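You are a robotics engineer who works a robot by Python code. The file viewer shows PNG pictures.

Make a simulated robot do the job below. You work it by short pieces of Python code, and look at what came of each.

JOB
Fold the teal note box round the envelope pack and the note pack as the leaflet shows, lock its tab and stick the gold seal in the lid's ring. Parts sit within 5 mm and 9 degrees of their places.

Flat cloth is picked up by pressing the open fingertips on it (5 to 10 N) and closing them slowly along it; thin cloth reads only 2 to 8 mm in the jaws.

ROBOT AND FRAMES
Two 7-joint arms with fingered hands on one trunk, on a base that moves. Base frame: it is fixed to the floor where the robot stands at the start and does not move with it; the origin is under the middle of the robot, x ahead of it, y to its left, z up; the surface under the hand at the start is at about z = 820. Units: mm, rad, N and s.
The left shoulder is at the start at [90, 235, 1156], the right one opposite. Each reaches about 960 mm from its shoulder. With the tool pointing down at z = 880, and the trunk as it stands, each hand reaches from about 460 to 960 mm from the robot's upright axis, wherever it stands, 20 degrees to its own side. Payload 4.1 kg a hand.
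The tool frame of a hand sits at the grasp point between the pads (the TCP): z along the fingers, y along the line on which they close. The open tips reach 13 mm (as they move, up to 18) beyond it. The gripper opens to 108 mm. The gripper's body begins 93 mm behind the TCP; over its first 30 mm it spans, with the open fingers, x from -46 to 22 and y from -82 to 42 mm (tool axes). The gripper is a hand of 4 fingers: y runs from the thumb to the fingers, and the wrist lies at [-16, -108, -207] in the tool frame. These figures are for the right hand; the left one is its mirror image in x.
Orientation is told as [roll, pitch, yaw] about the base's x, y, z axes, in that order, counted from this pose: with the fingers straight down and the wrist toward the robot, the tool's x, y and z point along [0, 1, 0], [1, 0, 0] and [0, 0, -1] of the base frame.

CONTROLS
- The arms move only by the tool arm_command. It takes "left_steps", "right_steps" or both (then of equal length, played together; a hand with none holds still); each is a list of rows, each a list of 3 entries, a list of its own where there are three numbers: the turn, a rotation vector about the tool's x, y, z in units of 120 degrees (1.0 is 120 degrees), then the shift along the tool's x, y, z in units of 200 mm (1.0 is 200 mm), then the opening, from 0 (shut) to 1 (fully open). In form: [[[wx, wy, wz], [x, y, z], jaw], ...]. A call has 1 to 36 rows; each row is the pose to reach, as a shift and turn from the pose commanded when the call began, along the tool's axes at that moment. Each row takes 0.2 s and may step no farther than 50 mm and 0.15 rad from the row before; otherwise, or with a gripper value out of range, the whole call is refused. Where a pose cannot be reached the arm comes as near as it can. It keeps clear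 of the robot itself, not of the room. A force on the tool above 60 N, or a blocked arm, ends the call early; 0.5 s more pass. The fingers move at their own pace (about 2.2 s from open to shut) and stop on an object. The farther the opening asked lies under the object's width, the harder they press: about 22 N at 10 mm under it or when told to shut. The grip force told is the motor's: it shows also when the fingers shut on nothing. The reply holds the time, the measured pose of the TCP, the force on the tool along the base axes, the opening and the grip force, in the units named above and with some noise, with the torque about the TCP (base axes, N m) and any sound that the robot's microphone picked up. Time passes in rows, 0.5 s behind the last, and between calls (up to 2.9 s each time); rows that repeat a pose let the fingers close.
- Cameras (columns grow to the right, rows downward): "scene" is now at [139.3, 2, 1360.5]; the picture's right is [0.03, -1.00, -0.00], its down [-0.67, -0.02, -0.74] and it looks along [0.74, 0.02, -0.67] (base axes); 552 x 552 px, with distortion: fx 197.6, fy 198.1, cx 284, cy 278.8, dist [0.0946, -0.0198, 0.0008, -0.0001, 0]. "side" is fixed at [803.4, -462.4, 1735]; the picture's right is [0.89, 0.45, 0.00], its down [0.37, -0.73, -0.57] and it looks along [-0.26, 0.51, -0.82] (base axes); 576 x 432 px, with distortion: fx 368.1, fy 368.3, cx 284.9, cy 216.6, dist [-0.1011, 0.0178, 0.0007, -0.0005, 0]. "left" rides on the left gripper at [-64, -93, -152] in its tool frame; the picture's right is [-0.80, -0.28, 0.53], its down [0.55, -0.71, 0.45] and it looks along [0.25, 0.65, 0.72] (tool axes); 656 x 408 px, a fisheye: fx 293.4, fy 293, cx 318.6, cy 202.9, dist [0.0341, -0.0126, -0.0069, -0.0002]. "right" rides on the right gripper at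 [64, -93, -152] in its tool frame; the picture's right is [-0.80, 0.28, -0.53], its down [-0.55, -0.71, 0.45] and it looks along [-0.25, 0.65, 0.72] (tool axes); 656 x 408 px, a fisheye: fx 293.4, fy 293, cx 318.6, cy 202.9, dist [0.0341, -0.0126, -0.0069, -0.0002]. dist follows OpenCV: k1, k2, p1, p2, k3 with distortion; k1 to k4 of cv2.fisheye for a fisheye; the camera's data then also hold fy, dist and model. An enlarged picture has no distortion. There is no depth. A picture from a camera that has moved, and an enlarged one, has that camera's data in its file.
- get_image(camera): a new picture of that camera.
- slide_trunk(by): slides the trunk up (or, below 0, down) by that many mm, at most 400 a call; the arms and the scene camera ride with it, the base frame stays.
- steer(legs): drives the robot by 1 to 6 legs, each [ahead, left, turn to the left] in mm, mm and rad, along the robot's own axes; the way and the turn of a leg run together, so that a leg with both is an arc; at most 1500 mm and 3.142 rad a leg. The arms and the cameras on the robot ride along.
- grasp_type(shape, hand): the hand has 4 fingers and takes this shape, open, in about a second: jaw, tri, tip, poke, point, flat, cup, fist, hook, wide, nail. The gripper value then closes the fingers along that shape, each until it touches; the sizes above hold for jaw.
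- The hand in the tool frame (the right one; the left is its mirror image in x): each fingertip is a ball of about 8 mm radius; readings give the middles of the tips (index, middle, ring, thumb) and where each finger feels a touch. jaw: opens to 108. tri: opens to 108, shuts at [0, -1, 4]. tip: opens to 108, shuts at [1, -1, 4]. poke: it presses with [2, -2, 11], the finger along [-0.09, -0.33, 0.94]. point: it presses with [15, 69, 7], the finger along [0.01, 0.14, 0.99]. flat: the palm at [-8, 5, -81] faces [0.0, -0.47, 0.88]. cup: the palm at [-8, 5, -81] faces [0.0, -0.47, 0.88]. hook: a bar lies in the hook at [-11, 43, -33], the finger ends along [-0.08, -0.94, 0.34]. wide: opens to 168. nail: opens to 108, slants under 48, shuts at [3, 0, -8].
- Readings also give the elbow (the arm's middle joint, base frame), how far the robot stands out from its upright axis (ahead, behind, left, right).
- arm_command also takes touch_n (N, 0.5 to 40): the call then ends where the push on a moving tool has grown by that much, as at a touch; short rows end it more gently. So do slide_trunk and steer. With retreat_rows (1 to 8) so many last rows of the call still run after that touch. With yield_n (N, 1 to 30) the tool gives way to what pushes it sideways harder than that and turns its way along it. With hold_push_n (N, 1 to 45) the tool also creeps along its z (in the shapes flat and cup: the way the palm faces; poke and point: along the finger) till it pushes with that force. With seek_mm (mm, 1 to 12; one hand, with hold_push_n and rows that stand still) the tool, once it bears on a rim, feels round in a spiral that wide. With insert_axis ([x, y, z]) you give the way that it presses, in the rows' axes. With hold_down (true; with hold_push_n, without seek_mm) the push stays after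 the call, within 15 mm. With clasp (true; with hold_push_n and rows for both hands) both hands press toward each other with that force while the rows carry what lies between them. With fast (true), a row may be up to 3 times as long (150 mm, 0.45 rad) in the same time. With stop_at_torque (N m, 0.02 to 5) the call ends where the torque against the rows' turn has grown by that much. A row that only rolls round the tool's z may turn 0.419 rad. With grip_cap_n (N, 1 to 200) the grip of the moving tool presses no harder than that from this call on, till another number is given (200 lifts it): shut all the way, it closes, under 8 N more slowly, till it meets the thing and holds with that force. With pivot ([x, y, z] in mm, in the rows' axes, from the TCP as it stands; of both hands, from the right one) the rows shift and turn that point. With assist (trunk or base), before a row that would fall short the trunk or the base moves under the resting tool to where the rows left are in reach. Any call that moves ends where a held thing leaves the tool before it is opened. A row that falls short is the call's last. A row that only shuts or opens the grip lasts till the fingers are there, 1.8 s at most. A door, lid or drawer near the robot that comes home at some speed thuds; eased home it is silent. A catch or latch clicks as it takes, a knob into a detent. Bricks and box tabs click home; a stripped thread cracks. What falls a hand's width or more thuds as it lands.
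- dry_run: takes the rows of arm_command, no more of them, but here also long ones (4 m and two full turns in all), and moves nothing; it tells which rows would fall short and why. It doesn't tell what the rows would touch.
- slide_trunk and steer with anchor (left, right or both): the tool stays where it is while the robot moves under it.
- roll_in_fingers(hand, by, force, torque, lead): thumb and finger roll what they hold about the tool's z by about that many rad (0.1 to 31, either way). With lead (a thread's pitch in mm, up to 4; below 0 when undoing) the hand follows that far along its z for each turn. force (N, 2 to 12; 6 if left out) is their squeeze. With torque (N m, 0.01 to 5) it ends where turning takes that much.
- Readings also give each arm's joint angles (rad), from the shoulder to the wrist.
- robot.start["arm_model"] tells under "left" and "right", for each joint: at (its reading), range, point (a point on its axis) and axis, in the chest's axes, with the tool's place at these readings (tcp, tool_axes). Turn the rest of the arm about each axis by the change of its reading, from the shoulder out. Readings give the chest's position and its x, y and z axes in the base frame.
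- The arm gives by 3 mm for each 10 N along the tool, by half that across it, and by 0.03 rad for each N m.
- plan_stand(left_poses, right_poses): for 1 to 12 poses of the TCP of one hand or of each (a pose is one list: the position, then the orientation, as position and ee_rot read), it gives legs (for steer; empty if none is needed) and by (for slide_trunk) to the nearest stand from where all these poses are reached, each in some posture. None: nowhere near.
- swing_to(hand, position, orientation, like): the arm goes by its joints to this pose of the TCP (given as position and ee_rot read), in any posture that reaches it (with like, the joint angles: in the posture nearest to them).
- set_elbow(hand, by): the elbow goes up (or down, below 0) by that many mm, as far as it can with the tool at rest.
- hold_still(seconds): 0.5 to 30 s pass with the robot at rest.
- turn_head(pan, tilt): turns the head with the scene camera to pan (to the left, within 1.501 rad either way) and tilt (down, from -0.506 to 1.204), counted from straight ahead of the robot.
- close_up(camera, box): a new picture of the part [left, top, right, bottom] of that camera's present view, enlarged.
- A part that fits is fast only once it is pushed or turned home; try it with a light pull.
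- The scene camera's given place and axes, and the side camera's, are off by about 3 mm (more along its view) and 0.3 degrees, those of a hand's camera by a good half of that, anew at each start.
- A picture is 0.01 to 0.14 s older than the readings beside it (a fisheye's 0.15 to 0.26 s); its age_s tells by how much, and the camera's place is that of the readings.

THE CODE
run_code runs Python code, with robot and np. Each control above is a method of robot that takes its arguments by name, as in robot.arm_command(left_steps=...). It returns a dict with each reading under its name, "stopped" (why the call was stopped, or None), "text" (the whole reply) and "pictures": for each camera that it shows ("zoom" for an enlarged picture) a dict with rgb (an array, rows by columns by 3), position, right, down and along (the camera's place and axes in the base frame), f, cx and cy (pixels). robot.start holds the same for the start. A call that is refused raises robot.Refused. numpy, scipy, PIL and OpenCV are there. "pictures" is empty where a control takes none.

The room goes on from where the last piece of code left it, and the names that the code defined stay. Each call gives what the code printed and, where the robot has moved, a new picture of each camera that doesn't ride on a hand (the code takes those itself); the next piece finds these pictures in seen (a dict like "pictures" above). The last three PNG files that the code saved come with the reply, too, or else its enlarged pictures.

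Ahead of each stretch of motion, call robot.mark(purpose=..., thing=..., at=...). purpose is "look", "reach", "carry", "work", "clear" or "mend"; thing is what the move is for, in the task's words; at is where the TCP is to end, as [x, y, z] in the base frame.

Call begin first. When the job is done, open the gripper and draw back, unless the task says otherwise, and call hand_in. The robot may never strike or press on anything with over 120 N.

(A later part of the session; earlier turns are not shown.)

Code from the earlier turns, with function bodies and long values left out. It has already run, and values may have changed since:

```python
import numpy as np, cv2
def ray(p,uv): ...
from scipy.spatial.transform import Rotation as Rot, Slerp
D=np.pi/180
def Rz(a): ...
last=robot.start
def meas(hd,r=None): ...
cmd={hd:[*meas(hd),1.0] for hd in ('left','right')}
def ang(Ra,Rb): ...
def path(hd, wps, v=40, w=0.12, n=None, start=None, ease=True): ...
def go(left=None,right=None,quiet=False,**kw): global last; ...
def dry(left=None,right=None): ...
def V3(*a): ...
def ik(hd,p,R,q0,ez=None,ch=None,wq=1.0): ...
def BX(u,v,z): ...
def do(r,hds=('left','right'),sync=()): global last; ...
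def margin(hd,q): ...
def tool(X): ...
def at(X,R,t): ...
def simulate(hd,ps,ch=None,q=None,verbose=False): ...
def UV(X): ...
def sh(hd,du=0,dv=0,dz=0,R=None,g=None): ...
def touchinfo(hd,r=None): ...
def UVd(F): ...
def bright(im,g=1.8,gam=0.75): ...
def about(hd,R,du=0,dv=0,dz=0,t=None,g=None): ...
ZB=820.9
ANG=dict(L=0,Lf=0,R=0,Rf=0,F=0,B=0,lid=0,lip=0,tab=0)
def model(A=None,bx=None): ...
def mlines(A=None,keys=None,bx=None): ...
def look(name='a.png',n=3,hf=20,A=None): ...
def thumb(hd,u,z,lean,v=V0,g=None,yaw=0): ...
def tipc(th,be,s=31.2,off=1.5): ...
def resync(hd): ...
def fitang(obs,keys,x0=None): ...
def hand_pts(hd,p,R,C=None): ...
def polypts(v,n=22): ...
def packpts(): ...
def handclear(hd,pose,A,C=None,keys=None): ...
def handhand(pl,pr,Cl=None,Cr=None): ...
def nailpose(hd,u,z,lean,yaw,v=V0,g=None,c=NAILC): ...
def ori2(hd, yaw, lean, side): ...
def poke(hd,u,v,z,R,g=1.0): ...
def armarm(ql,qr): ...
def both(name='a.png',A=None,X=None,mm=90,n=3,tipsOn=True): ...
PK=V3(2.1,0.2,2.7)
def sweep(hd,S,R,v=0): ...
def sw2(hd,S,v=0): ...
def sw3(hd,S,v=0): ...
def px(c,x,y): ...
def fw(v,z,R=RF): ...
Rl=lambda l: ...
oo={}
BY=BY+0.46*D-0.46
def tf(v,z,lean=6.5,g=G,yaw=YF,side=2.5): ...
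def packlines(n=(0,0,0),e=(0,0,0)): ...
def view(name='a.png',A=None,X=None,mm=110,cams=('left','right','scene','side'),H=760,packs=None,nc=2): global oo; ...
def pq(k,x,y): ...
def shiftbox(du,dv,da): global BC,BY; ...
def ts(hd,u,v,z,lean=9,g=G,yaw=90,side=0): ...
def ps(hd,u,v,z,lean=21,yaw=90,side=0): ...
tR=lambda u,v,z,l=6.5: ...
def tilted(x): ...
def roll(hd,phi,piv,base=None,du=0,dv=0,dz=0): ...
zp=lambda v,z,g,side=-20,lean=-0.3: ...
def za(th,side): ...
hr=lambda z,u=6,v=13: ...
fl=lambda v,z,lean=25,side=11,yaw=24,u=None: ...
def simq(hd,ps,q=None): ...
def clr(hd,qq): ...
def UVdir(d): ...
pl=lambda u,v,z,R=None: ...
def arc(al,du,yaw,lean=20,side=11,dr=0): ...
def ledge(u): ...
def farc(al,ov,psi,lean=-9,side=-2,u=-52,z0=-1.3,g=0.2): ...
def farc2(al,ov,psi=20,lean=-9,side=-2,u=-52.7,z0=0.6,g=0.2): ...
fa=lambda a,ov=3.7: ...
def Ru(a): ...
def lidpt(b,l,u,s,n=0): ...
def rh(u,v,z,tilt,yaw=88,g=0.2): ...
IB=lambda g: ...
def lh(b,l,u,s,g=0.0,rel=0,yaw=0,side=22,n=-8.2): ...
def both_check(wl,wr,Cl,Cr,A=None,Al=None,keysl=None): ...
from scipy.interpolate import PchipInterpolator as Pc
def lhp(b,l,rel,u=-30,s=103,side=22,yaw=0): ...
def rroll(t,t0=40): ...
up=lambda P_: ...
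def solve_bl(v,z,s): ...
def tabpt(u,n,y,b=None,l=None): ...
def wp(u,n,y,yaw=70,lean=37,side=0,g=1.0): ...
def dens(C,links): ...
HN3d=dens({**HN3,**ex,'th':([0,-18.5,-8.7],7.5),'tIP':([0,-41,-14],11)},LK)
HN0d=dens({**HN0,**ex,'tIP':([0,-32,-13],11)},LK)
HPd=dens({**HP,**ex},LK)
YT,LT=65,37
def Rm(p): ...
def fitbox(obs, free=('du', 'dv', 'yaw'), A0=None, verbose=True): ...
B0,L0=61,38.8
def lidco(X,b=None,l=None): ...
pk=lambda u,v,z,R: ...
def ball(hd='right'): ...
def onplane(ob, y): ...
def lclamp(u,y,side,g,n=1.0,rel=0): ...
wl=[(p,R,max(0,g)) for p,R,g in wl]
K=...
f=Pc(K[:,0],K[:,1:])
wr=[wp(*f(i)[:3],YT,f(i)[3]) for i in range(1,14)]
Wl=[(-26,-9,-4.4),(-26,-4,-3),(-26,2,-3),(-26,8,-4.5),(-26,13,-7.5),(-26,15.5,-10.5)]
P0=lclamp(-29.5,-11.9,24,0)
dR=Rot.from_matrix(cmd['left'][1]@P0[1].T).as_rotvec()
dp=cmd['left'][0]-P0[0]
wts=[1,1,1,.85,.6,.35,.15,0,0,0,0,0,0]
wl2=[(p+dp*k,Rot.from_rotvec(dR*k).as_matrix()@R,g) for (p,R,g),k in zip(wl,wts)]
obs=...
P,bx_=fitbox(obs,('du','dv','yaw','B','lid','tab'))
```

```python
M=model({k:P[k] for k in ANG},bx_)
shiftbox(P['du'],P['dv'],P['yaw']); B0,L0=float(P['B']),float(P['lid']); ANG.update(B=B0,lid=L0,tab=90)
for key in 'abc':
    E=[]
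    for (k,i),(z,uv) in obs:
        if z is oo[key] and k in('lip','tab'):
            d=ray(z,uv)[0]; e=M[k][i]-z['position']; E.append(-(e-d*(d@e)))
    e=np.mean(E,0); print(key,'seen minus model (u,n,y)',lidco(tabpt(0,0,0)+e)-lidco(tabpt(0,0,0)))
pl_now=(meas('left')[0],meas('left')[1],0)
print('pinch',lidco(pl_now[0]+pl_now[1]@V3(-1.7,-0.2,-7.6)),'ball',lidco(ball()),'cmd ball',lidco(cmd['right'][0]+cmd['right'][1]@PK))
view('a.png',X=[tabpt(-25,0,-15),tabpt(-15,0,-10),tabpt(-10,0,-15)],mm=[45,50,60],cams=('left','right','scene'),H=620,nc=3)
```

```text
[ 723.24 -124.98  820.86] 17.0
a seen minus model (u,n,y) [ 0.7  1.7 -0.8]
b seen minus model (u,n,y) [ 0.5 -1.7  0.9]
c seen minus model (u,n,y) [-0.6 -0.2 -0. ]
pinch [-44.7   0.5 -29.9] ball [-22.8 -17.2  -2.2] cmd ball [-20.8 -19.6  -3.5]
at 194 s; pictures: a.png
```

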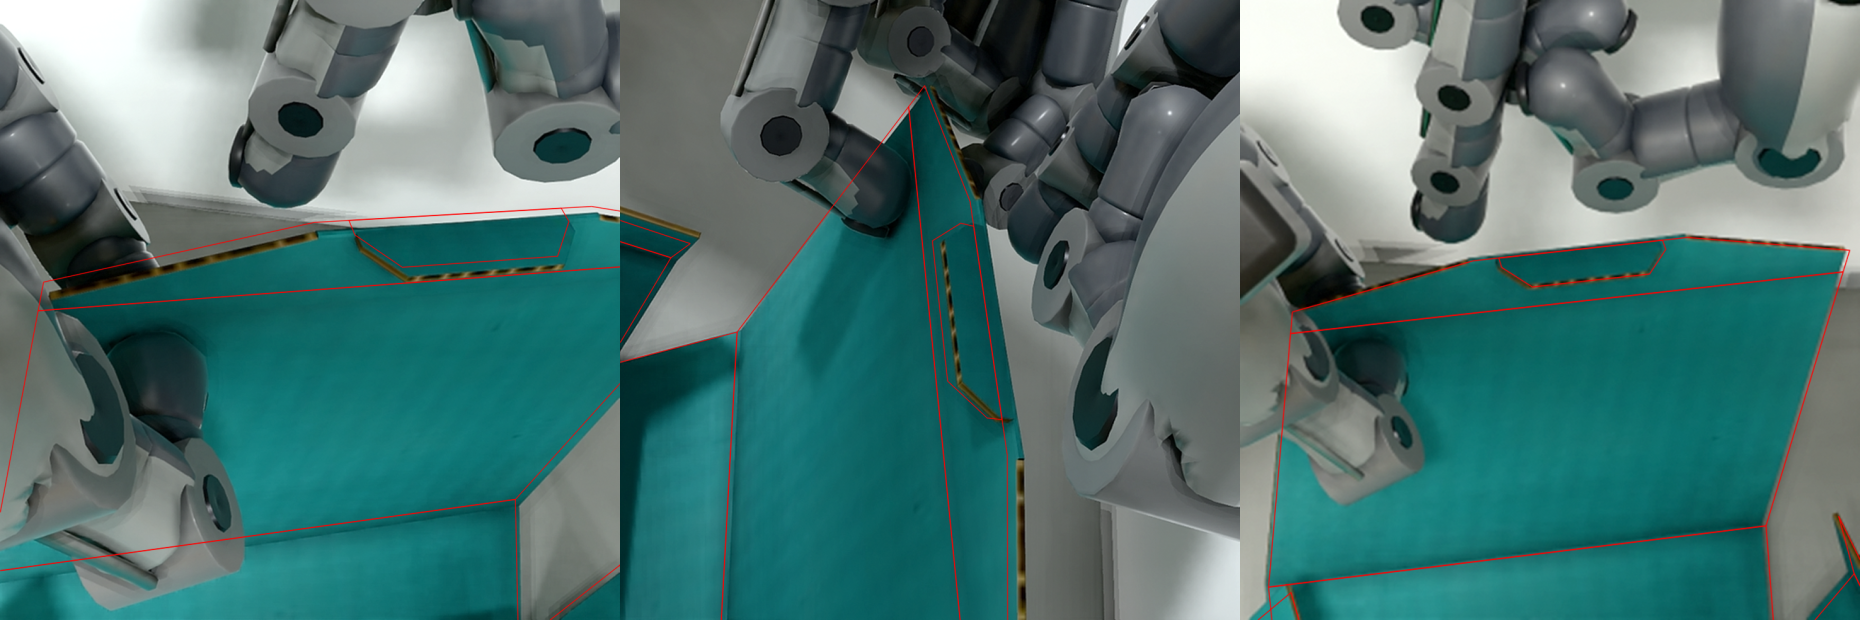

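```python
lp=lambda n,y,u=-20,lean=19: wp(u,n-4.1,y-17.8,YT+3,lean)
W=[(-12,13.5),(-7,13),(-1,13.3),(5.5,13.6),(11.5,12.8),(16,10.5),(18.5,8)]
wr=[lp(*x) for x in W]; wr+=[wr[-1]]
print([round(handhand(pl_now,P_,HN0d,HPd)) for P_ in wr]); simulate('right',wr)
robot.mark(purpose='work',thing='lip of the note box',at=[float(x) for x in wr[-1][0]])
r=go(right=wr); touchinfo('right'); touchinfo('left'); print('ball',lidco(ball()))
t=r.get('right_touch'); 
if t and t[0]: print('touch',lidco(meas('right')[0]+meas('right')[1]@V3(*t[0])))
view('a.png',A={'lip':85},X=[tabpt(-25,5,-18),tabpt(-15,5,-18),tabpt(0,0,-20),BX(0,10,870)],mm=[45,50,70,100])
```

```text
[20, 20, 21, 22, 21, 20, 18, 18]
right 8 rows; min card,leaf,low,wall,margin,-err [262.64 487.47 185.48 130.46   0.61  -0.  ] end [263. 496. 185. 159.] [ 1.4   1.04 -1.4   1.91  1.96 -0.35 -0.64] [ 524. -549. 1179.]
t 195.8 stopped: None
right p [745.1, -97.3, 953.0] rpy [-12.1 -23.   89.3] F [1.3, 1.3, 2.8] open 0.1 grip 0.1 elb [523.3, -550.1, 1183.8]
   tips [[1.9, 0.8, 4.2], [-9.7, -4.5, -51.5], [-26.9, -8.2, -60.0], [5.8, -3.7, -44.4]] err [-2.3  1.2  4.1] 0.29 q [1.414, 1.054, -1.417, 1.937, 1.918, -0.328, -0.586]
  > left_touch: [[0.0, 0.5, -5.0], -, -, [-4.9, -1.7, -6.8]]
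  > right_touch: [[5.2, 3.2, 11.2], -, -, -]
  > right joints allow a turn about the tool's z of: [0.0, -2.967]
right tips uv [[-22.8, 28.8, 949.2], [-5.7, 8.6, 990.4]] touch [[5.2, 3.2, 11.2], None, None, None] F(u,v,z) [-0.86  1.62  2.8 ]
left tips uv [[-43.5, 51.7, 931.7], [-44.5, 39.5, 930.0]] touch [[0.0, 0.5, -5.0], None, None, [-4.9, -1.7, -6.8]] F(u,v,z) [ 0.73 -1.37 -0.8 ]
ball [-21.9  15.4  -5.5]
touch [-28.2  16.1 -12.5]
at 196 s; pictures: scene, side, a.png
```

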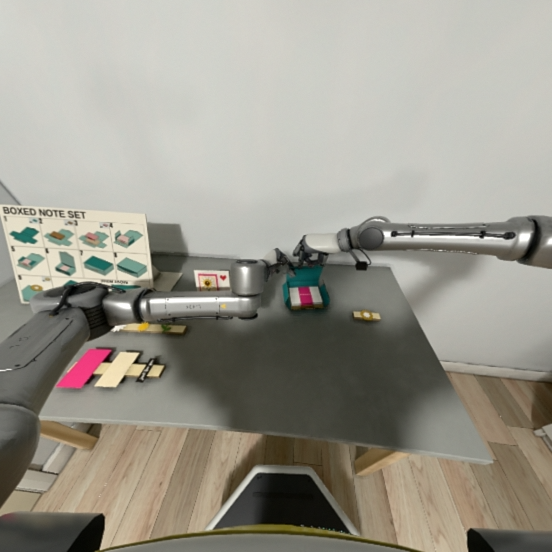

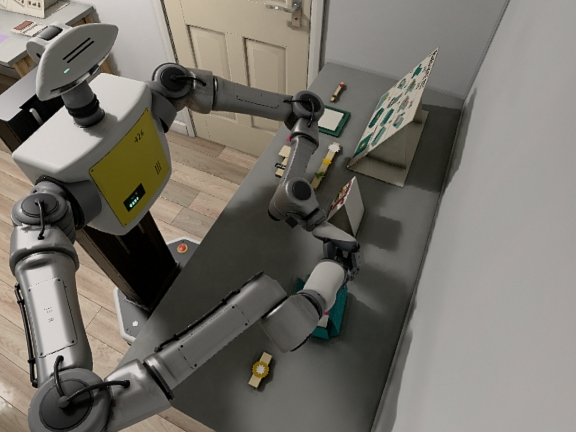

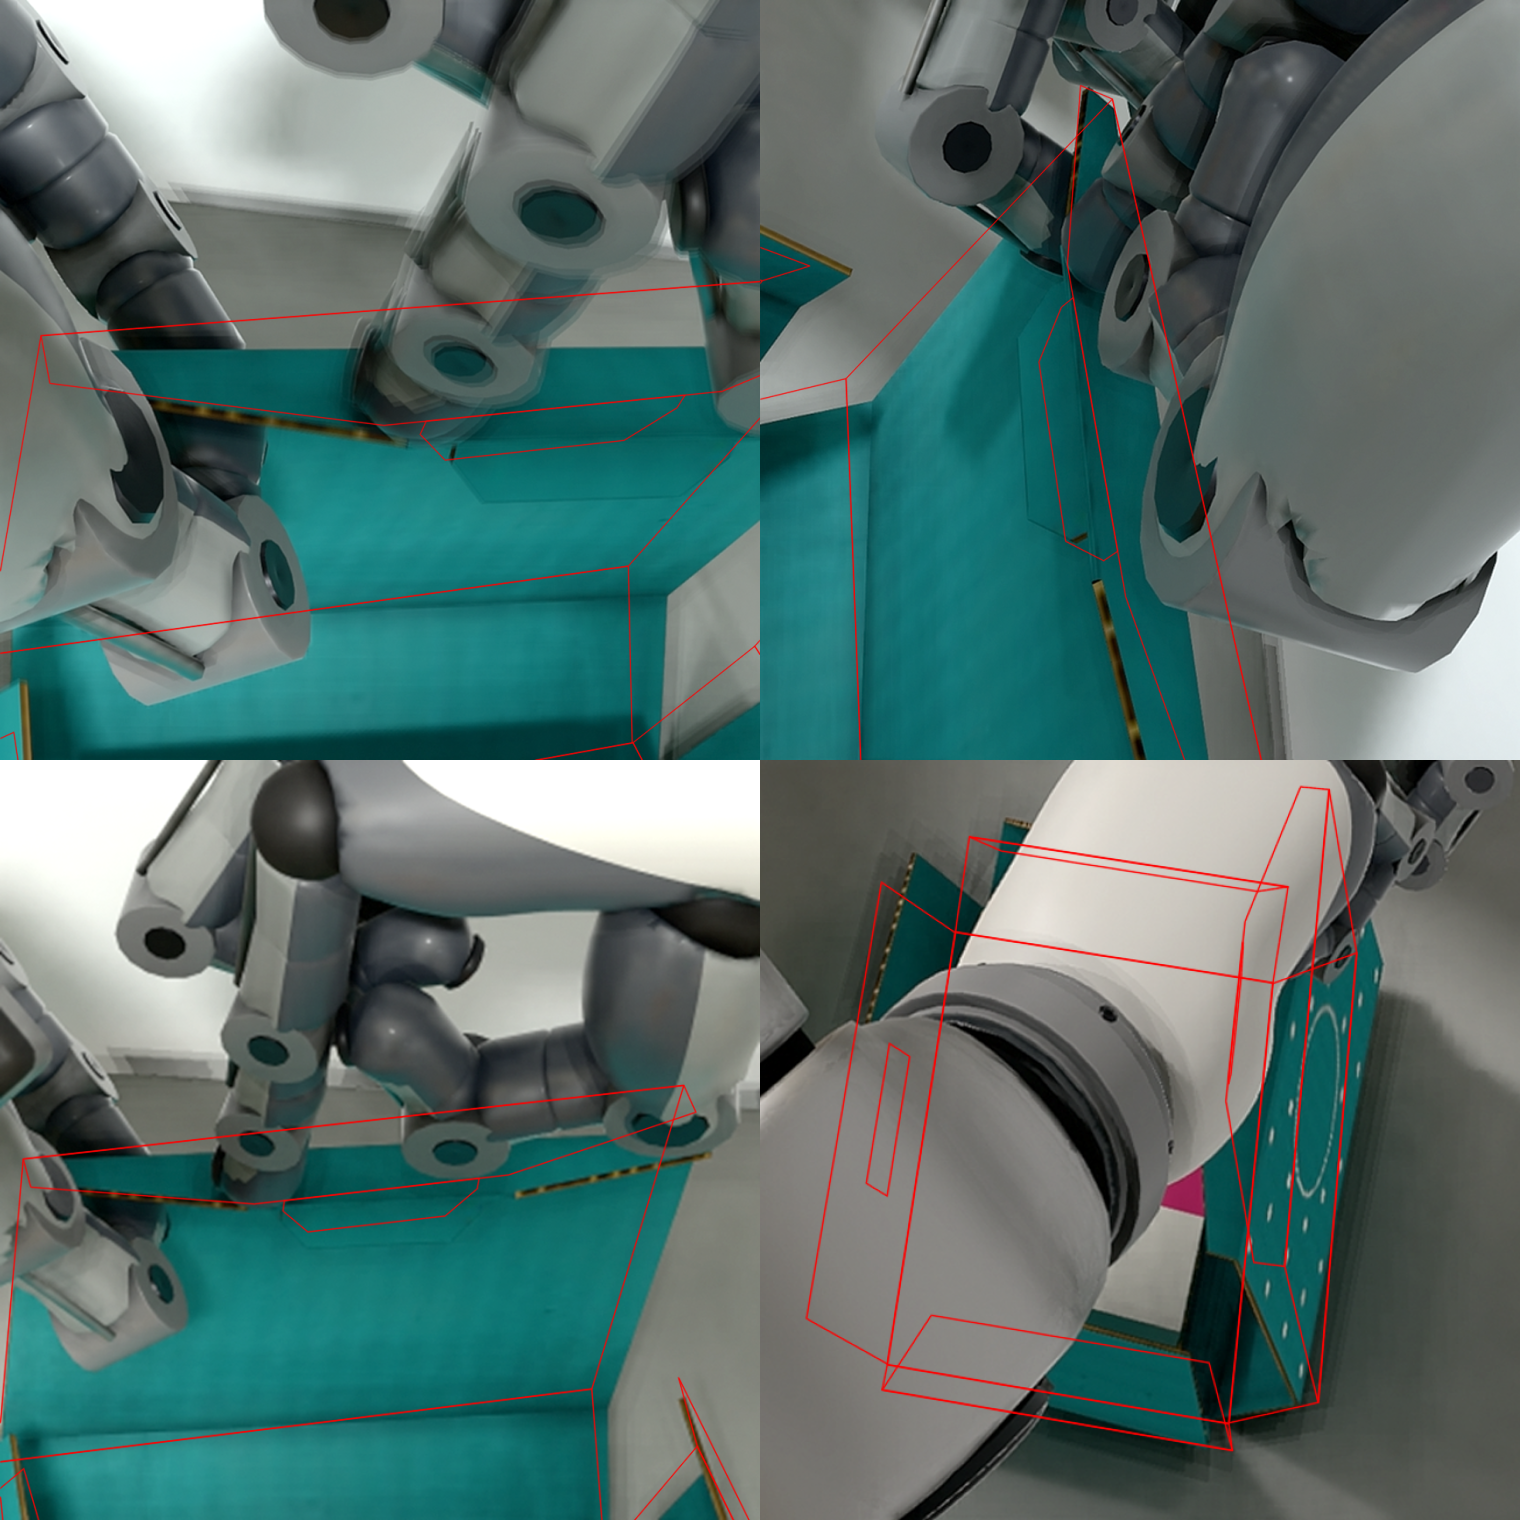

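```python
obs=[(('lip',2),pq('a',408,443)),(('lip',2),pq('c',247,1207)),(('lip',3),pq('c',516,1196)),(('lip',3),pq('b',1096,581)),(('lip',4),pq('c',710,1155)),(('lip',4),pq('d',1207,1254)),(('lip',1),pq('b',1086,90)),(('lip',0),pq('b',1113,100)),(('lip',5),pq('d',1235,1260)),
(('B',2),pq('a',667,596)),(('B',2),pq('c',608,1408)),(('B',2),pq('d',1300,1405)),(('B',1),pq('b',873,402)),(('tab',2),pq('a',481,501)),(('tab',3),pq('a',685,496)),(('tab',2),pq('b',1019,340)),(('tab',3),pq('b',1029,519)),(('tab',2),pq('c',305,1247)),(('tab',3),pq('c',451,1241)),
(('Rf',2),pq('c',682,1399)),(('Rf',2),pq('d',1190,1353)),(('Lf',2),pq('a',24,682)),(('Lf',2),pq('b',851,271)),(('Lf',2),pq('c',14,1436)),(('F',1),pq('d',913,854)),(('Lf',1),pq('d',1006,820))]
P,bx_=fitbox(obs,('du','dv','dz','yaw','pitch','roll','B','lid','lip','tab'),{'lip':70})
M=model({k:P[k] for k in ANG},bx_)
cr=M['lip'][0]+(M['lip'][5]-M['lip'][0])*(62-22)/124; print('crease at finger',lidco(cr),'lip end',lidco(M['lip'][2]),'ball',lidco(ball()))
```

```text
{'du': -3.9, 'dv': 0.8, 'dz': 0.9, 'yaw': -5.3, 'pitch': -0.4, 'roll': 0.6, 'B': 55.3, 'lid': 50.7, 'lip': 72.3, 'tab': 81.6} [1.9 1.6 0.4 0.9 1.2 0.6 0.7 1.  0.6 3.3 0.8 1.  1.4 2.1 3.3 1.  1.  1.5 0.7 0.9 1.1 2.2 1.3 0.8 0.9 7.2]
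crease at finger [-20.9   3.5 -17.5] lip end [-24.   20.1 -13.3] ball [-21.9  15.4  -5.5]
at 196 s; pictures: none, as the robot has not moved
```

```python
W=[(19.8,5.5),(20.6,2.3),(20.8,-0.5)]
wr=[lp(*x,lean=17) for x in W]; wr+=[wr[-1]]
print([round(handhand(pl_now,P_,HN0d,HPd)) for P_ in wr]); simulate('right',wr)
robot.mark(purpose='work',thing='lip of the note box',at=[float(x) for x in wr[-1][0]])
r=go(right=wr); touchinfo('right'); touchinfo('left'); print('ball',lidco(ball()))
t=r.get('right_touch'); 
if t and t[0]: print('touch',lidco(meas('right')[0]+meas('right')[1]@V3(*t[0])))
shiftbox(P['du'],P['dv'],P['yaw']); B0,L0=float(P['B']),float(P['lid']); ANG.update(B=B0,lid=L0,tab=83)
view('a.png',A={'lip':100},X=[tabpt(-25,5,-18),tabpt(-15,5,-18),tabpt(0,0,-40),BX(0,10,870)],mm=[55,60,90,100])
```

```text
[17, 15, 14, 14]
right 4 rows; min card,leaf,low,wall,margin,-err [258.42 491.62 178.06 160.55   0.6   -0.  ] end [258. 492. 178. 161.] [ 1.42  1.03 -1.45  1.91  1.9  -0.34 -0.57] [ 527. -544. 1183.]
t 197.8 stopped: None
right p [745.1, -97.8, 944.9] rpy [-11.6 -21.   88.7] F [-0.2, -1.3, 7.1] open 0.1 grip 0.0 elb [522.8, -544.3, 1194.6]
   tips [[3.8, -1.8, 2.1], [-9.7, -4.5, -51.5], [-26.9, -8.2, -60.0], [5.8, -3.7, -44.4]] err [-1.8  0.8  4.7] 0.13 q [1.445, 1.049, -1.473, 1.943, 1.866, -0.316, -0.525]
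  > left_touch: [[-1.7, 0.9, -4.9], -, -, [-4.0, -2.9, -9.5]]
  > right_touch: [[0.4, 0.9, 9.3], -, -, -]
  > right joints allow a turn about the tool's z of: [0.0, -2.967]
right tips uv [[-20.0, 25.5, 941.6], [-6.5, 9.1, 983.1]] touch [[0.4, 0.9, 9.3], None, None, None] F(u,v,z) [ 1.18 -0.57  7.1 ]
left tips uv [[-42.6, 54.4, 930.7], [-43.3, 42.5, 929.5]] touch [[-1.7, 0.9, -4.9], None, None, [-4.0, -2.9, -9.5]] F(u,v,z) [-0.21  0.69 -0.3 ]
ball [-21.3  17.2 -13.4]
touch [-23.1  14.6 -19.5]
[ 722.84 -120.99  820.86] 11.68
at 198 s; pictures: scene, side, a.png
```

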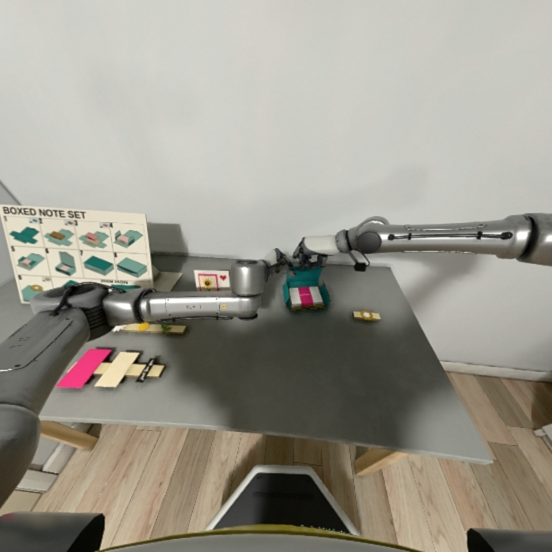

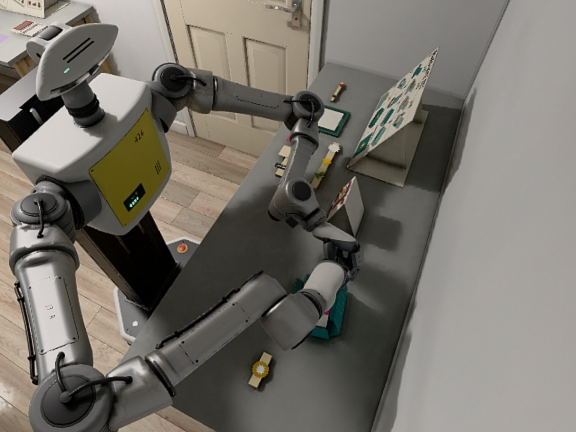

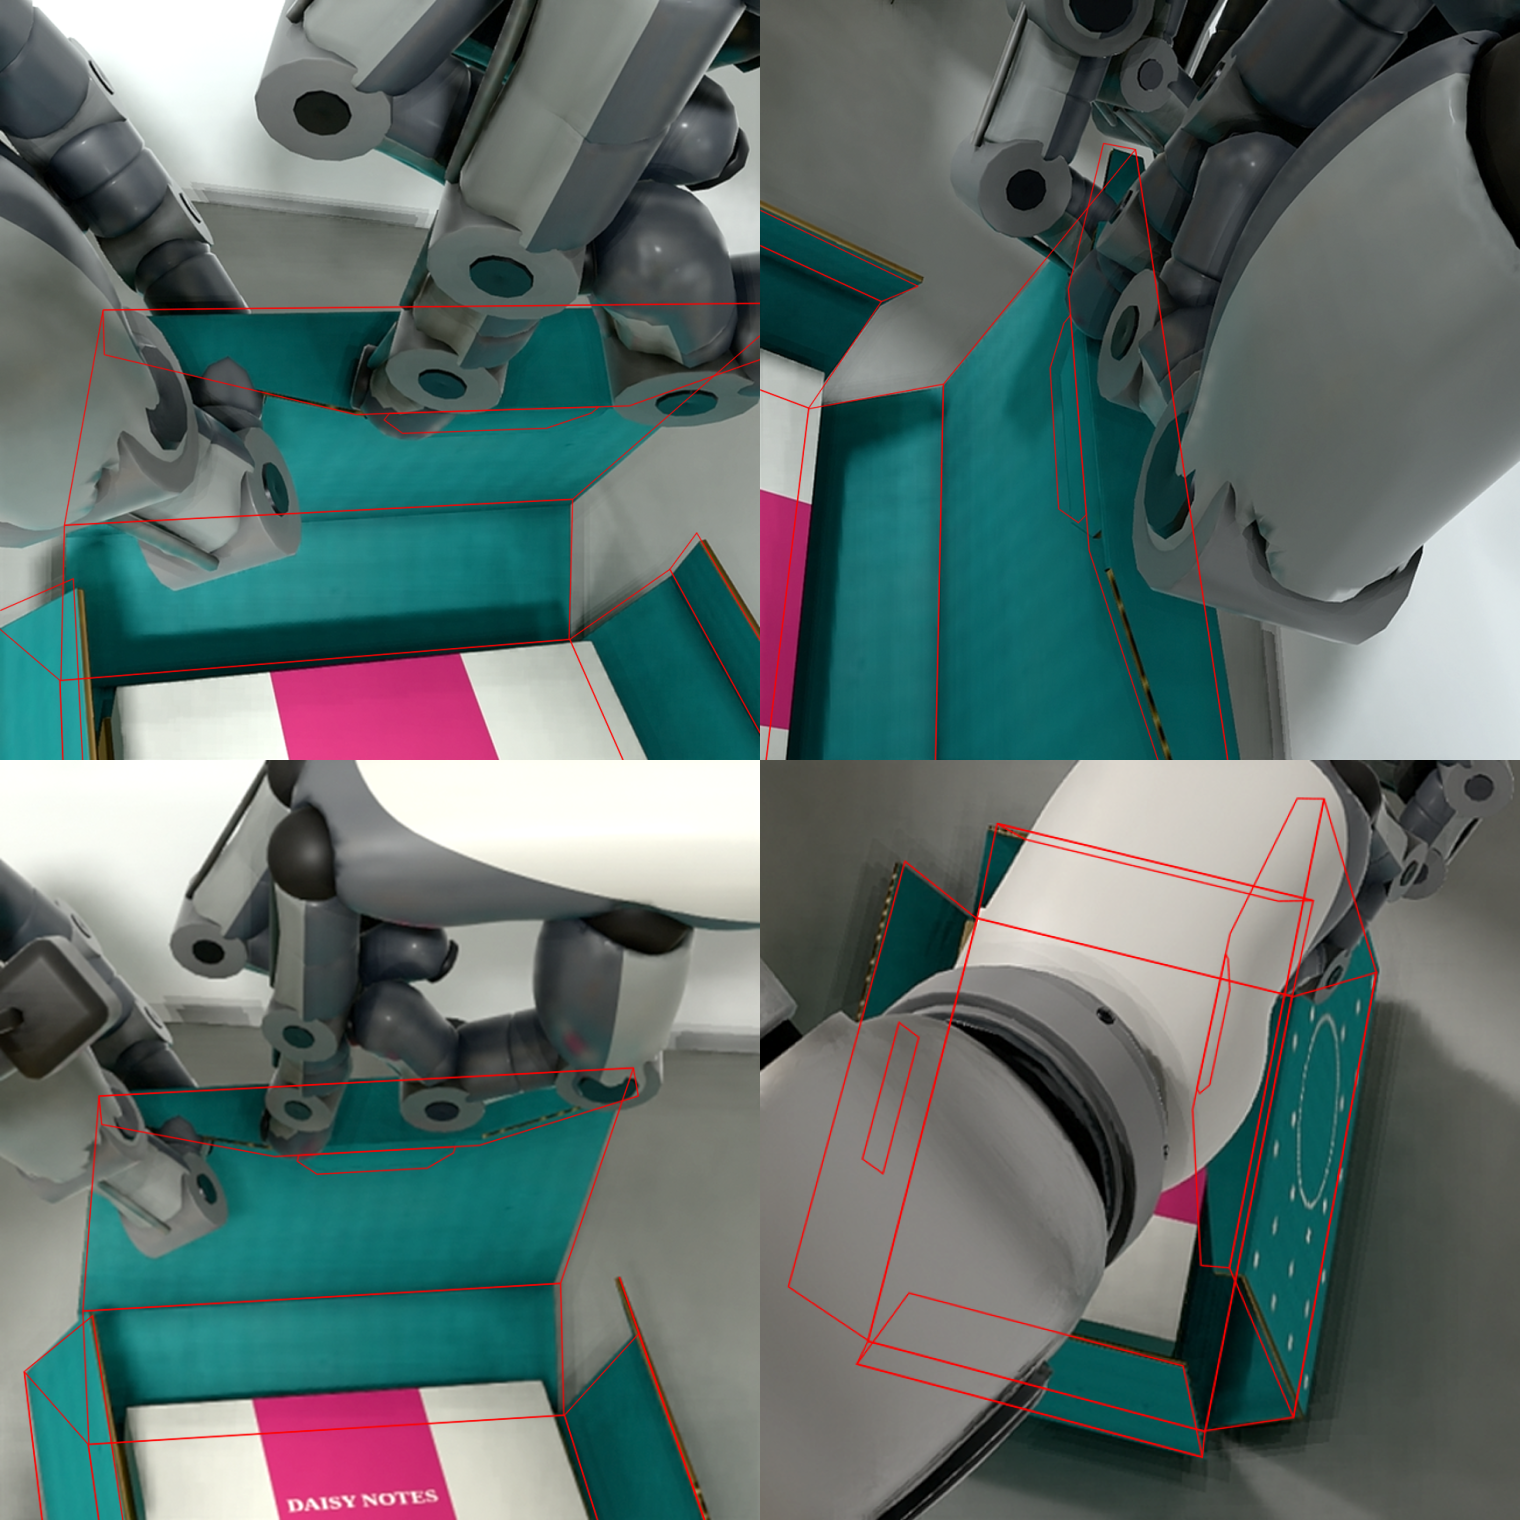

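```python
ANG.update(lip=50)
def HW(o):
    y=o/2+8; z=-86+np.sqrt(94.5**2-(y-30)**2); C={}
    for nm,xt,xm,dz,ym in (('i',9,9,0,30),('m',-10,-13,0,32),('r',-28,-34,-4,26)):
        a=np.array([xm,ym,-87.]); b=np.array([xt,y,z+dz]); d=b-a; nrm=np.array([0,d[2],-d[1]]); nrm/=np.linalg.norm(nrm)
        for t,r_ in ((0,13),(0.15,11),(0.3,11),(0.42,11),(0.53,11),(0.67,9),(0.81,9),(0.9,8),(1,8)): C[nm+str(t)]=((a+d*t+nrm*7*np.sin(np.pi*t)).tolist(),r_)
    a=np.array([-6,-52,-85.]); b=np.array([-7,-y,z-2]); d=b-a; nrm=np.array([0,-d[2],d[1]]); nrm/=np.linalg.norm(nrm)
    for t,r_ in ((0,20),(0.2,17),(0.38,15),(0.55,11),(0.72,11),(0.87,8.5),(1,8)): C['t'+str(t)]=((a+d*t+nrm*7*np.sin(np.pi*t)).tolist(),r_)
    C['palm']=([-14,-15,-120],38); C['cam']=([64,-93,-152],24); return C
def wtip(o): y=o/2+8; return y,-86+np.sqrt(94.5**2-(y-30)**2)
def wfront(u,v,z,o,tilt=55,yaw=90,lean=0):
    # (u,v,z): point midway between the thumb tip and the middle finger's tip
    R=ori2('left',yaw,lean,-tilt); return (at(BX(u,v,ZB+z),R,V3(8.5,0,wtip(o)[1])),R,o/168)
print(UVdir(ori2('left',90,0,-55)[:,2]).round(2),UVdir(ori2('left',90,0,-55)[:,1]).round(2),UVdir(ori2('left',90,0,-55)[:,0]).round(2))
def lpush(b,l,s=76,u=15,yaw=85,lean=14,side=0,n=-8.6):
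    R=ori2('right',yaw,lean,side); return (at(lidpt(b,l,u,s,n),R,PK),R,1.0)
for o,Aa in ((168,{}),(138,{'L':78,'R':78,'B':72,'lid':62}),(138,{'L':82,'R':82,'Lf':85,'Rf':85,'B':80,'lid':72})):
    P_=wfront(0,-27,27,o); H=hand_pts('left',P_[0],P_[1],HW(o))
    print(o,{k:(UV(H[k][0])[0]-[0,0,ZB]).round().tolist() for k in ('i1','m1','r1','t1','r0.53','i0.53','cam','palm')})
    for keys in (('lid','lip','tab'),('F',),('L','Lf'),('R','Rf')): print('   ',keys,handclear('left',P_,Aa,HW(o),keys=keys))
    print('   hh',handhand(P_,lpush(Aa.get('B',B0),Aa.get('lid',L0)),HW(o),HPd))
```

```text
[ 0.    0.82 -0.57] [ 1. -0.  0.] [0.   0.57 0.82]
168 {'i1': [92.0, -37.0, 13.0], 'm1': [92.0, -26.0, 28.0], 'r1': [92.0, -19.0, 45.0], 't1': [-92.0, -30.0, 27.0], 'r0.53': [66.0, -48.0, 69.0], 'i0.53': [68.0, -69.0, 35.0], 'cam': [-93.0, -181.0, 46.0], 'palm': [-15.0, -110.0, 92.0]}
    ('lid', 'lip', 'tab') r1 73.6 | pack i0.81 22.3 | low 6.0
    ('F',) i0.53 0.4 | pack i0.81 22.3 | low 6.0
    ('L', 'Lf') t0.72 1.6 | pack i0.81 22.3 | low 6.0
    ('R', 'Rf') m0.81 0.1 | pack i0.81 22.3 | low 6.0
   hh 94.88408287266165
138 {'i1': [77.0, -37.0, 13.0], 'm1': [77.0, -26.0, 28.0], 'r1': [77.0, -19.0, 45.0], 't1': [-77.0, -30.0, 27.0], 'r0.53': [59.0, -51.0, 71.0], 'i0.53': [61.0, -72.0, 37.0], 'cam': [-93.0, -190.0, 52.0], 'palm': [-15.0, -119.0, 98.0]}
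    ('lid', 'lip', 'tab') r0.53 32.3 | pack i0.9 12.2 | low 6.0
    ('F',) i0.67 -0.8 | pack i0.9 12.2 | low 6.0
    ('L', 'Lf') t0.87 -0.7 | pack i0.9 12.2 | low 6.0
    ('R', 'Rf') m0.81 -2.1 | pack i0.9 12.2 | low 6.0
   hh 54.429942005437795
138 {'i1': [77.0, -37.0, 13.0], 'm1': [77.0, -26.0, 28.0], 'r1': [77.0, -19.0, 45.0], 't1': [-77.0, -30.0, 27.0], 'r0.53': [59.0, -51.0, 71.0], 'i0.53': [61.0, -72.0, 37.0], 'cam': [-93.0, -190.0, 52.0], 'palm': [-15.0, -119.0, 98.0]}
    ('lid', 'lip', 'tab') r0.53 0.7 | pack i0.9 12.2 | low 6.0
    ('F',) i0.67 -0.8 | pack i0.9 12.2 | low 6.0
    ('L', 'Lf') t0.87 1.4 | pack i0.9 12.2 | low 6.0
    ('R', 'Rf') m0.81 -0.4 | pack i0.9 12.2 | low 6.0
   hh 28.523502454297265
at 198 s; pictures: none, as the robot has not moved
```

```python
def wside(u,v,z,o,tilt=52,yaw=0,lean=0):
    R=ori2('left',yaw,lean,tilt); return (at(BX(u,v,ZB+z),R,V3(8.5,0,wtip(o)[1])),R,o/168)
c_=cmd['left']; left_=lambda du,g,dz=0,dv=0: (c_[0]+Rz(BY)@V3(dv,-du,dz),c_[1],g)
pre=wfront(-6,-105,88,168,tilt=50,yaw=84); pre=(pre[0],pre[1],0.45)
Rmid=ori2('left',38,0,0)
wl=[c_,left_(0,0.12),left_(-3,0.2)]+path('left',[left_(-30,0.22),(BX(-108,-20,ZB+112),ori2('left',20,2,22),0.3),(BX(-72,-92,ZB+105),ori2('left',56,0,-20),0.4),pre],v=34,w=0.135,start=left_(-3,0.2))
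c2=cmd['right']; up_=lambda dz,dv=0: (c2[0]+Rz(BY)@V3(dv,0,dz),c2[1],1.0)
wr=[up_(6),up_(15,1)]+path('right',[up_(24,12),lpush(B0,L0,s=112,u=0,yaw=76,lean=15,n=-20),lpush(B0,L0,s=84,u=14,n=-19)],v=16,start=up_(15,1))
print(len(wl),len(wr))
both_check(wl,wr,HN3d,HPd,A={})
for P_ in wl[3:]: print(handclear('left',P_,{},HN3d))
ql=np.array(last['left_joint angles'])
for P_ in wl: ql,e,J=ik('left',P_[0],P_[1],ql)
for nm,P_ in (('front',wfront(0,-32,30,138)),('mid',wside(-130,-80,70,168,tilt=10,yaw=45)),('sidepre',wside(-105,-5,55,168,tilt=45)),('side45',wside(-48,0,23,91,tilt=45)),('side52',wside(-48,0,23,91,tilt=52))):
    for t in np.linspace(0,1,4)[1:]: pass
    ql,e,J=ik('left',P_[0],P_[1],ql); print(nm,clr('left',ql),round(e,1),round(float(margin('left',ql)),2),ql,J[3].round())
```

```text
26 8
0 hh 16 (92, 'cam', 'palm') L (89, 113, 198) 0.5 R (260, 184, 161) 0.6 err 0.0 R:idxiDIP0.25 -6.0 | pack idx 88.8 | low 116.5
1 hh 21 (91, 'cam', 'palm') L (89, 113, 198) 0.5 R (262, 193, 160) 0.6 err 0.0 R:idx -0.4 | pack idx 97.8 | low 125.5
2 hh 27 (96, 'cam', 'palm') L (86, 113, 198) 0.49 R (263, 198, 154) 0.62 err 0.0 R:idx 6.7 | pack idx 103.2 | low 130.9
3 hh 37 (110, 'palm', 'palm') L (83, 113, 199) 0.49 R (267, 204, 132) 0.71 err 0.0 R:idx 14.6 | pack idx 107.4 | low 135.0
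4 hh 56 (132, 'palm', 'palm') L (72, 113, 201) 0.47 R (278, 206, 101) 0.71 err 0.0 R:idx 18.2 | pack idx 108.7 | low 135.5
5 hh 73 (150, 'palm', 'palm') L (63, 116, 203) 0.45 R (286, 203, 78) 0.65 err 0.0 R:idx 18.5 | pack idx 106.3 | low 132.5
6 hh 73 (156, 'palm', 'palm') L (60, 129, 204) 0.42 R (289, 188, 61) 0.62 err 0.0 R:idx 13.6 | pack idx 91.8 | low 117.0
7 hh 76 (160, 'palm', 'palm') L (60, 146, 209) 0.38 R (289, 180, 55) 0.61 err 0.0 R:idx 11.8 | pack idx 83.7 | low 108.4
8 hh 82 (162, 'palm', 'palm') L (64, 155, 215) 0.34 R (289, 180, 55) 0.61 err 0.0 R:idx 11.8 | pack idx 83.7 | low 108.4
9 hh 85 (162, 'palm', 'palm') L (71, 162, 222) 0.3 R (289, 180, 55) 0.61 err 0.0 R:idx 11.8 | pack idx 83.7 | low 108.4
10 hh 87 (159, 'palm', 'palm') L (79, 168, 226) 0.29 R (289, 180, 55) 0.61 err 0.0 R:idx 11.8 | pack idx 83.7 | low 108.4
11 hh 89 (157, 'palm', 'palm') L (91, 172, 238) 0.25 R (289, 180, 55) 0.61 err 0.0 R:idx 11.8 | pack idx 83.7 | low 108.4
12 hh 91 (156, 'palm', 'palm') L (105, 175, 250) 0.22 R (289, 180, 55) 0.61 err 0.0 R:idx 11.8 | pack idx 83.7 | low 108.4
13 hh 93 (154, 'palm', 'palm') L (122, 176, 263) 0.19 R (289, 180, 55) 0.61 err 0.0 R:idx 11.8 | pack idx 83.7 | low 108.4
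14 hh 97 (153, 'palm', 'palm') L (140, 177, 275) 0.17 R (289, 180, 55) 0.61 err 0.0 R:idx 11.8 | pack idx 83.7 | low 108.4
15 hh 104 (152, 'palm', 'palm') L (159, 176, 287) 0.15 R (289, 180, 55) 0.61 err 0.0 R:idx 11.8 | pack idx 83.7 | low 108.4
16 hh 111 (152, 'palm', 'palm') L (177, 174, 296) 0.15 R (289, 180, 55) 0.61 err 0.0 R:idx 11.8 | pack idx 83.7 | low 108.4
17 hh 115 (150, 'palm', 'palm') L (194, 172, 303) 0.15 R (289, 180, 55) 0.61 err 0.0 R:idx 11.8 | pack idx 83.7 | low 108.4
18 hh 116 (154, 'palm', 'palm') L (208, 167, 312) 0.15 R (289, 180, 55) 0.61 err 0.0 R:idx 11.8 | pack idx 83.7 | low 108.4
19 hh 120 (159, 'palm', 'palm') L (211, 159, 321) 0.15 R (289, 180, 55) 0.61 err 0.0 R:idx 11.8 | pack idx 83.7 | low 108.4
20 hh 125 (165, 'palm', 'palm') L (201, 148, 329) 0.16 R (289, 180, 55) 0.61 err 0.0 R:idx 11.8 | pack idx 83.7 | low 108.4
21 hh 132 (172, 'palm', 'palm') L (191, 136, 336) 0.18 R (289, 180, 55) 0.61 err 0.0 R:idx 11.8 | pack idx 83.7 | low 108.4
22 hh 139 (177, 'palm', 'palm') L (184, 124, 341) 0.2 R (289, 180, 55) 0.61 err 0.0 R:idx 11.8 | pack idx 83.7 | low 108.4
23 hh 144 (180, 'palm', 'cam') L (178, 113, 344) 0.22 R (289, 180, 55) 0.61 err 0.0 R:idx 11.8 | pack idx 83.7 | low 108.4
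24 hh 147 (181, 'palm', 'cam') L (175, 106, 345) 0.24 R (289, 180, 55) 0.61 err 0.0 R:idx 11.8 | pack idx 83.7 | low 108.4
25 hh 147 (181, 'palm', 'cam') L (174, 104, 346) 0.24 R (289, 180, 55) 0.61 err 0.0 R:idx 11.8 | pack idx 83.7 | low 108.4
th 7.1 | pack tIP 69.0 | low 96.7
th 6.6 | pack tIP 69.9 | low 96.7
th 14.0 | pack tIP 72.9 | low 97.0
idx 20.2 | pack tIP 78.4 | low 98.8
idx 23.5 | pack tIP 87.4 | low 102.4
idxiDIP0.5 28.5 | pack idx 95.5 | low 106.9
iDIP 29.8 | pack idx 98.5 | low 111.2
iDIPiPIP0.25 32.8 | pack idx 99.1 | low 113.2
iDIPiPIP0.75 36.7 | pack idx 98.7 | low 112.9
iPIP 41.6 | pack idx 96.7 | low 112.3
iPIP 51.1 | pack idx 93.8 | low 111.6
iPIP 62.1 | pack idx 91.9 | low 110.7
idx 64.6 | pack idx 91.0 | low 109.7
idx 66.7 | pack idx 90.8 | low 108.3
idx 68.9 | pack idx 90.6 | low 105.8
idx 71.0 | pack idx 90.2 | low 103.1
idx 73.8 | pack idx 88.6 | low 98.5
idx 71.4 | pack idx 86.0 | low 92.1
idx 66.0 | pack idx 82.7 | low 84.6
idx 61.3 | pack idx 79.8 | low 78.0
idx 57.9 | pack idx 77.6 | low 73.1
idx 55.8 | pack idx 76.2 | low 70.1
idx 55.1 | pack idx 75.8 | low 69.1
front (121, 38, 287) 0.0 0.5 [ 1.54  0.54 -2.06  2.01 -0.16 -1.04  0.98] [ 536.  232. 1150.]
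mid (94, 121, 276) 0.0 0.22 [ 1.57  1.03 -1.89  2.29  0.61 -0.63  1.5 ] [ 450.  380. 1216.]
sidepre (42, 79, 230) 0.0 0.4 [ 0.99  0.94 -1.39  2.11  0.2  -0.79  2.29] [ 415.  401. 1039.]
side45 (71, 61, 216) 0.0 0.49 [ 1.    0.81 -1.4   2.02  0.17 -0.83  2.3 ] [ 439.  365. 1017.]
side52 (59, 45, 219) 0.0 0.52 [ 0.89  0.81 -1.33  1.99  0.07 -0.72  2.35] [416. 372. 987.]
at 198 s; pictures: none, as the robot has not moved
```

```python
pre=(pre[0],pre[1],0.9)
wl=[c_,left_(0,0.12),left_(-3,0.2)]+path('left',[left_(-30,0.22),(BX(-106,-22,ZB+112),ori2('left',20,2,22),0.3),(BX(-70,-92,ZB+105),ori2('left',56,0,-20),0.6),pre],v=34,w=0.146,start=left_(-3,0.2))
print(len(wl)); simulate('left',wl)
robot.mark(purpose='reach',thing='side walls of the note box',at=[float(x) for x in wl[-1][0]])
r=go(left=wl,right=wr)
if not r['stopped']:
    r=do(robot.grasp_type(shape='wide',hand='left'),('left',)); cmd['left'][2]=1.0
view('a.png',X=[BX(0,10,870),BX(0,20,870),BX(0,10,870),BX(0,0,870)],mm=[110,110,110,120],packs=())
```

```text
24
left 24 rows; min card,leaf,low,wall,margin,-err [ 60.43 165.12 103.51 197.56   0.15  -0.  ] end [174. 245. 104. 346.] [ 1.63  0.53 -1.98  2.27  0.08 -1.29  1.01] [ 539.  214. 1187.]
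t 203.2 stopped: None
left p [622.5, -137.2, 891.9] rpy [ 50.1  -0.2 -72.5] F [0.1, -1.5, -1.0] open 97.3 grip 0.0 elb [540.6, 209.5, 1190.2]
   tips [[0.5, 55.6, 4.7], [8.6, -3.3, -51.3], [26.5, -8.2, -60.0], [7.4, -56.2, 2.6]] err [-1.8 -2.6 -1.1] 0.31 q [1.649, 0.515, -2.005, 2.283, 0.065, -1.311, 1.037]
right p [784.2, -121.8, 939.4] rpy [ -0.1 -14.2  96.5] F [-0.2, 1.0, -0.7] open 0.1 grip 0.1 elb [553.9, -495.0, 1160.5]
   tips [[3.8, -1.8, 2.1], [-9.7, -4.5, -51.5], [-26.9, -8.2, -60.0], [5.8, -3.7, -44.4]] err [-2.3  1.4  1.5] 0.22 q [1.375, 0.869, -1.211, 1.463, 2.26, -0.955, -0.962]
  > left joints allow a turn about the tool's z of: [1.222, -2.094]
  > right joints allow a turn about the tool's z of: [0.524, -2.269]
t 204.1 stopped: None
left p [622.6, -137.2, 892.0] rpy [ 50.1  -0.2 -72.5] F [-0.9, 0.6, 0.9] open 157.2 grip 0.1 elb [540.6, 209.5, 1190.2]
   tips [[-7.3, 89.6, -18.3], [10.1, 87.8, -16.5], [29.2, 86.8, -18.9], [10.1, -89.4, -14.1]] err [-1.7 -2.6 -1. ] 0.31 q [1.649, 0.515, -2.005, 2.283, 0.066, -1.311, 1.037]
at 204 s; pictures: scene, side, a.png
```

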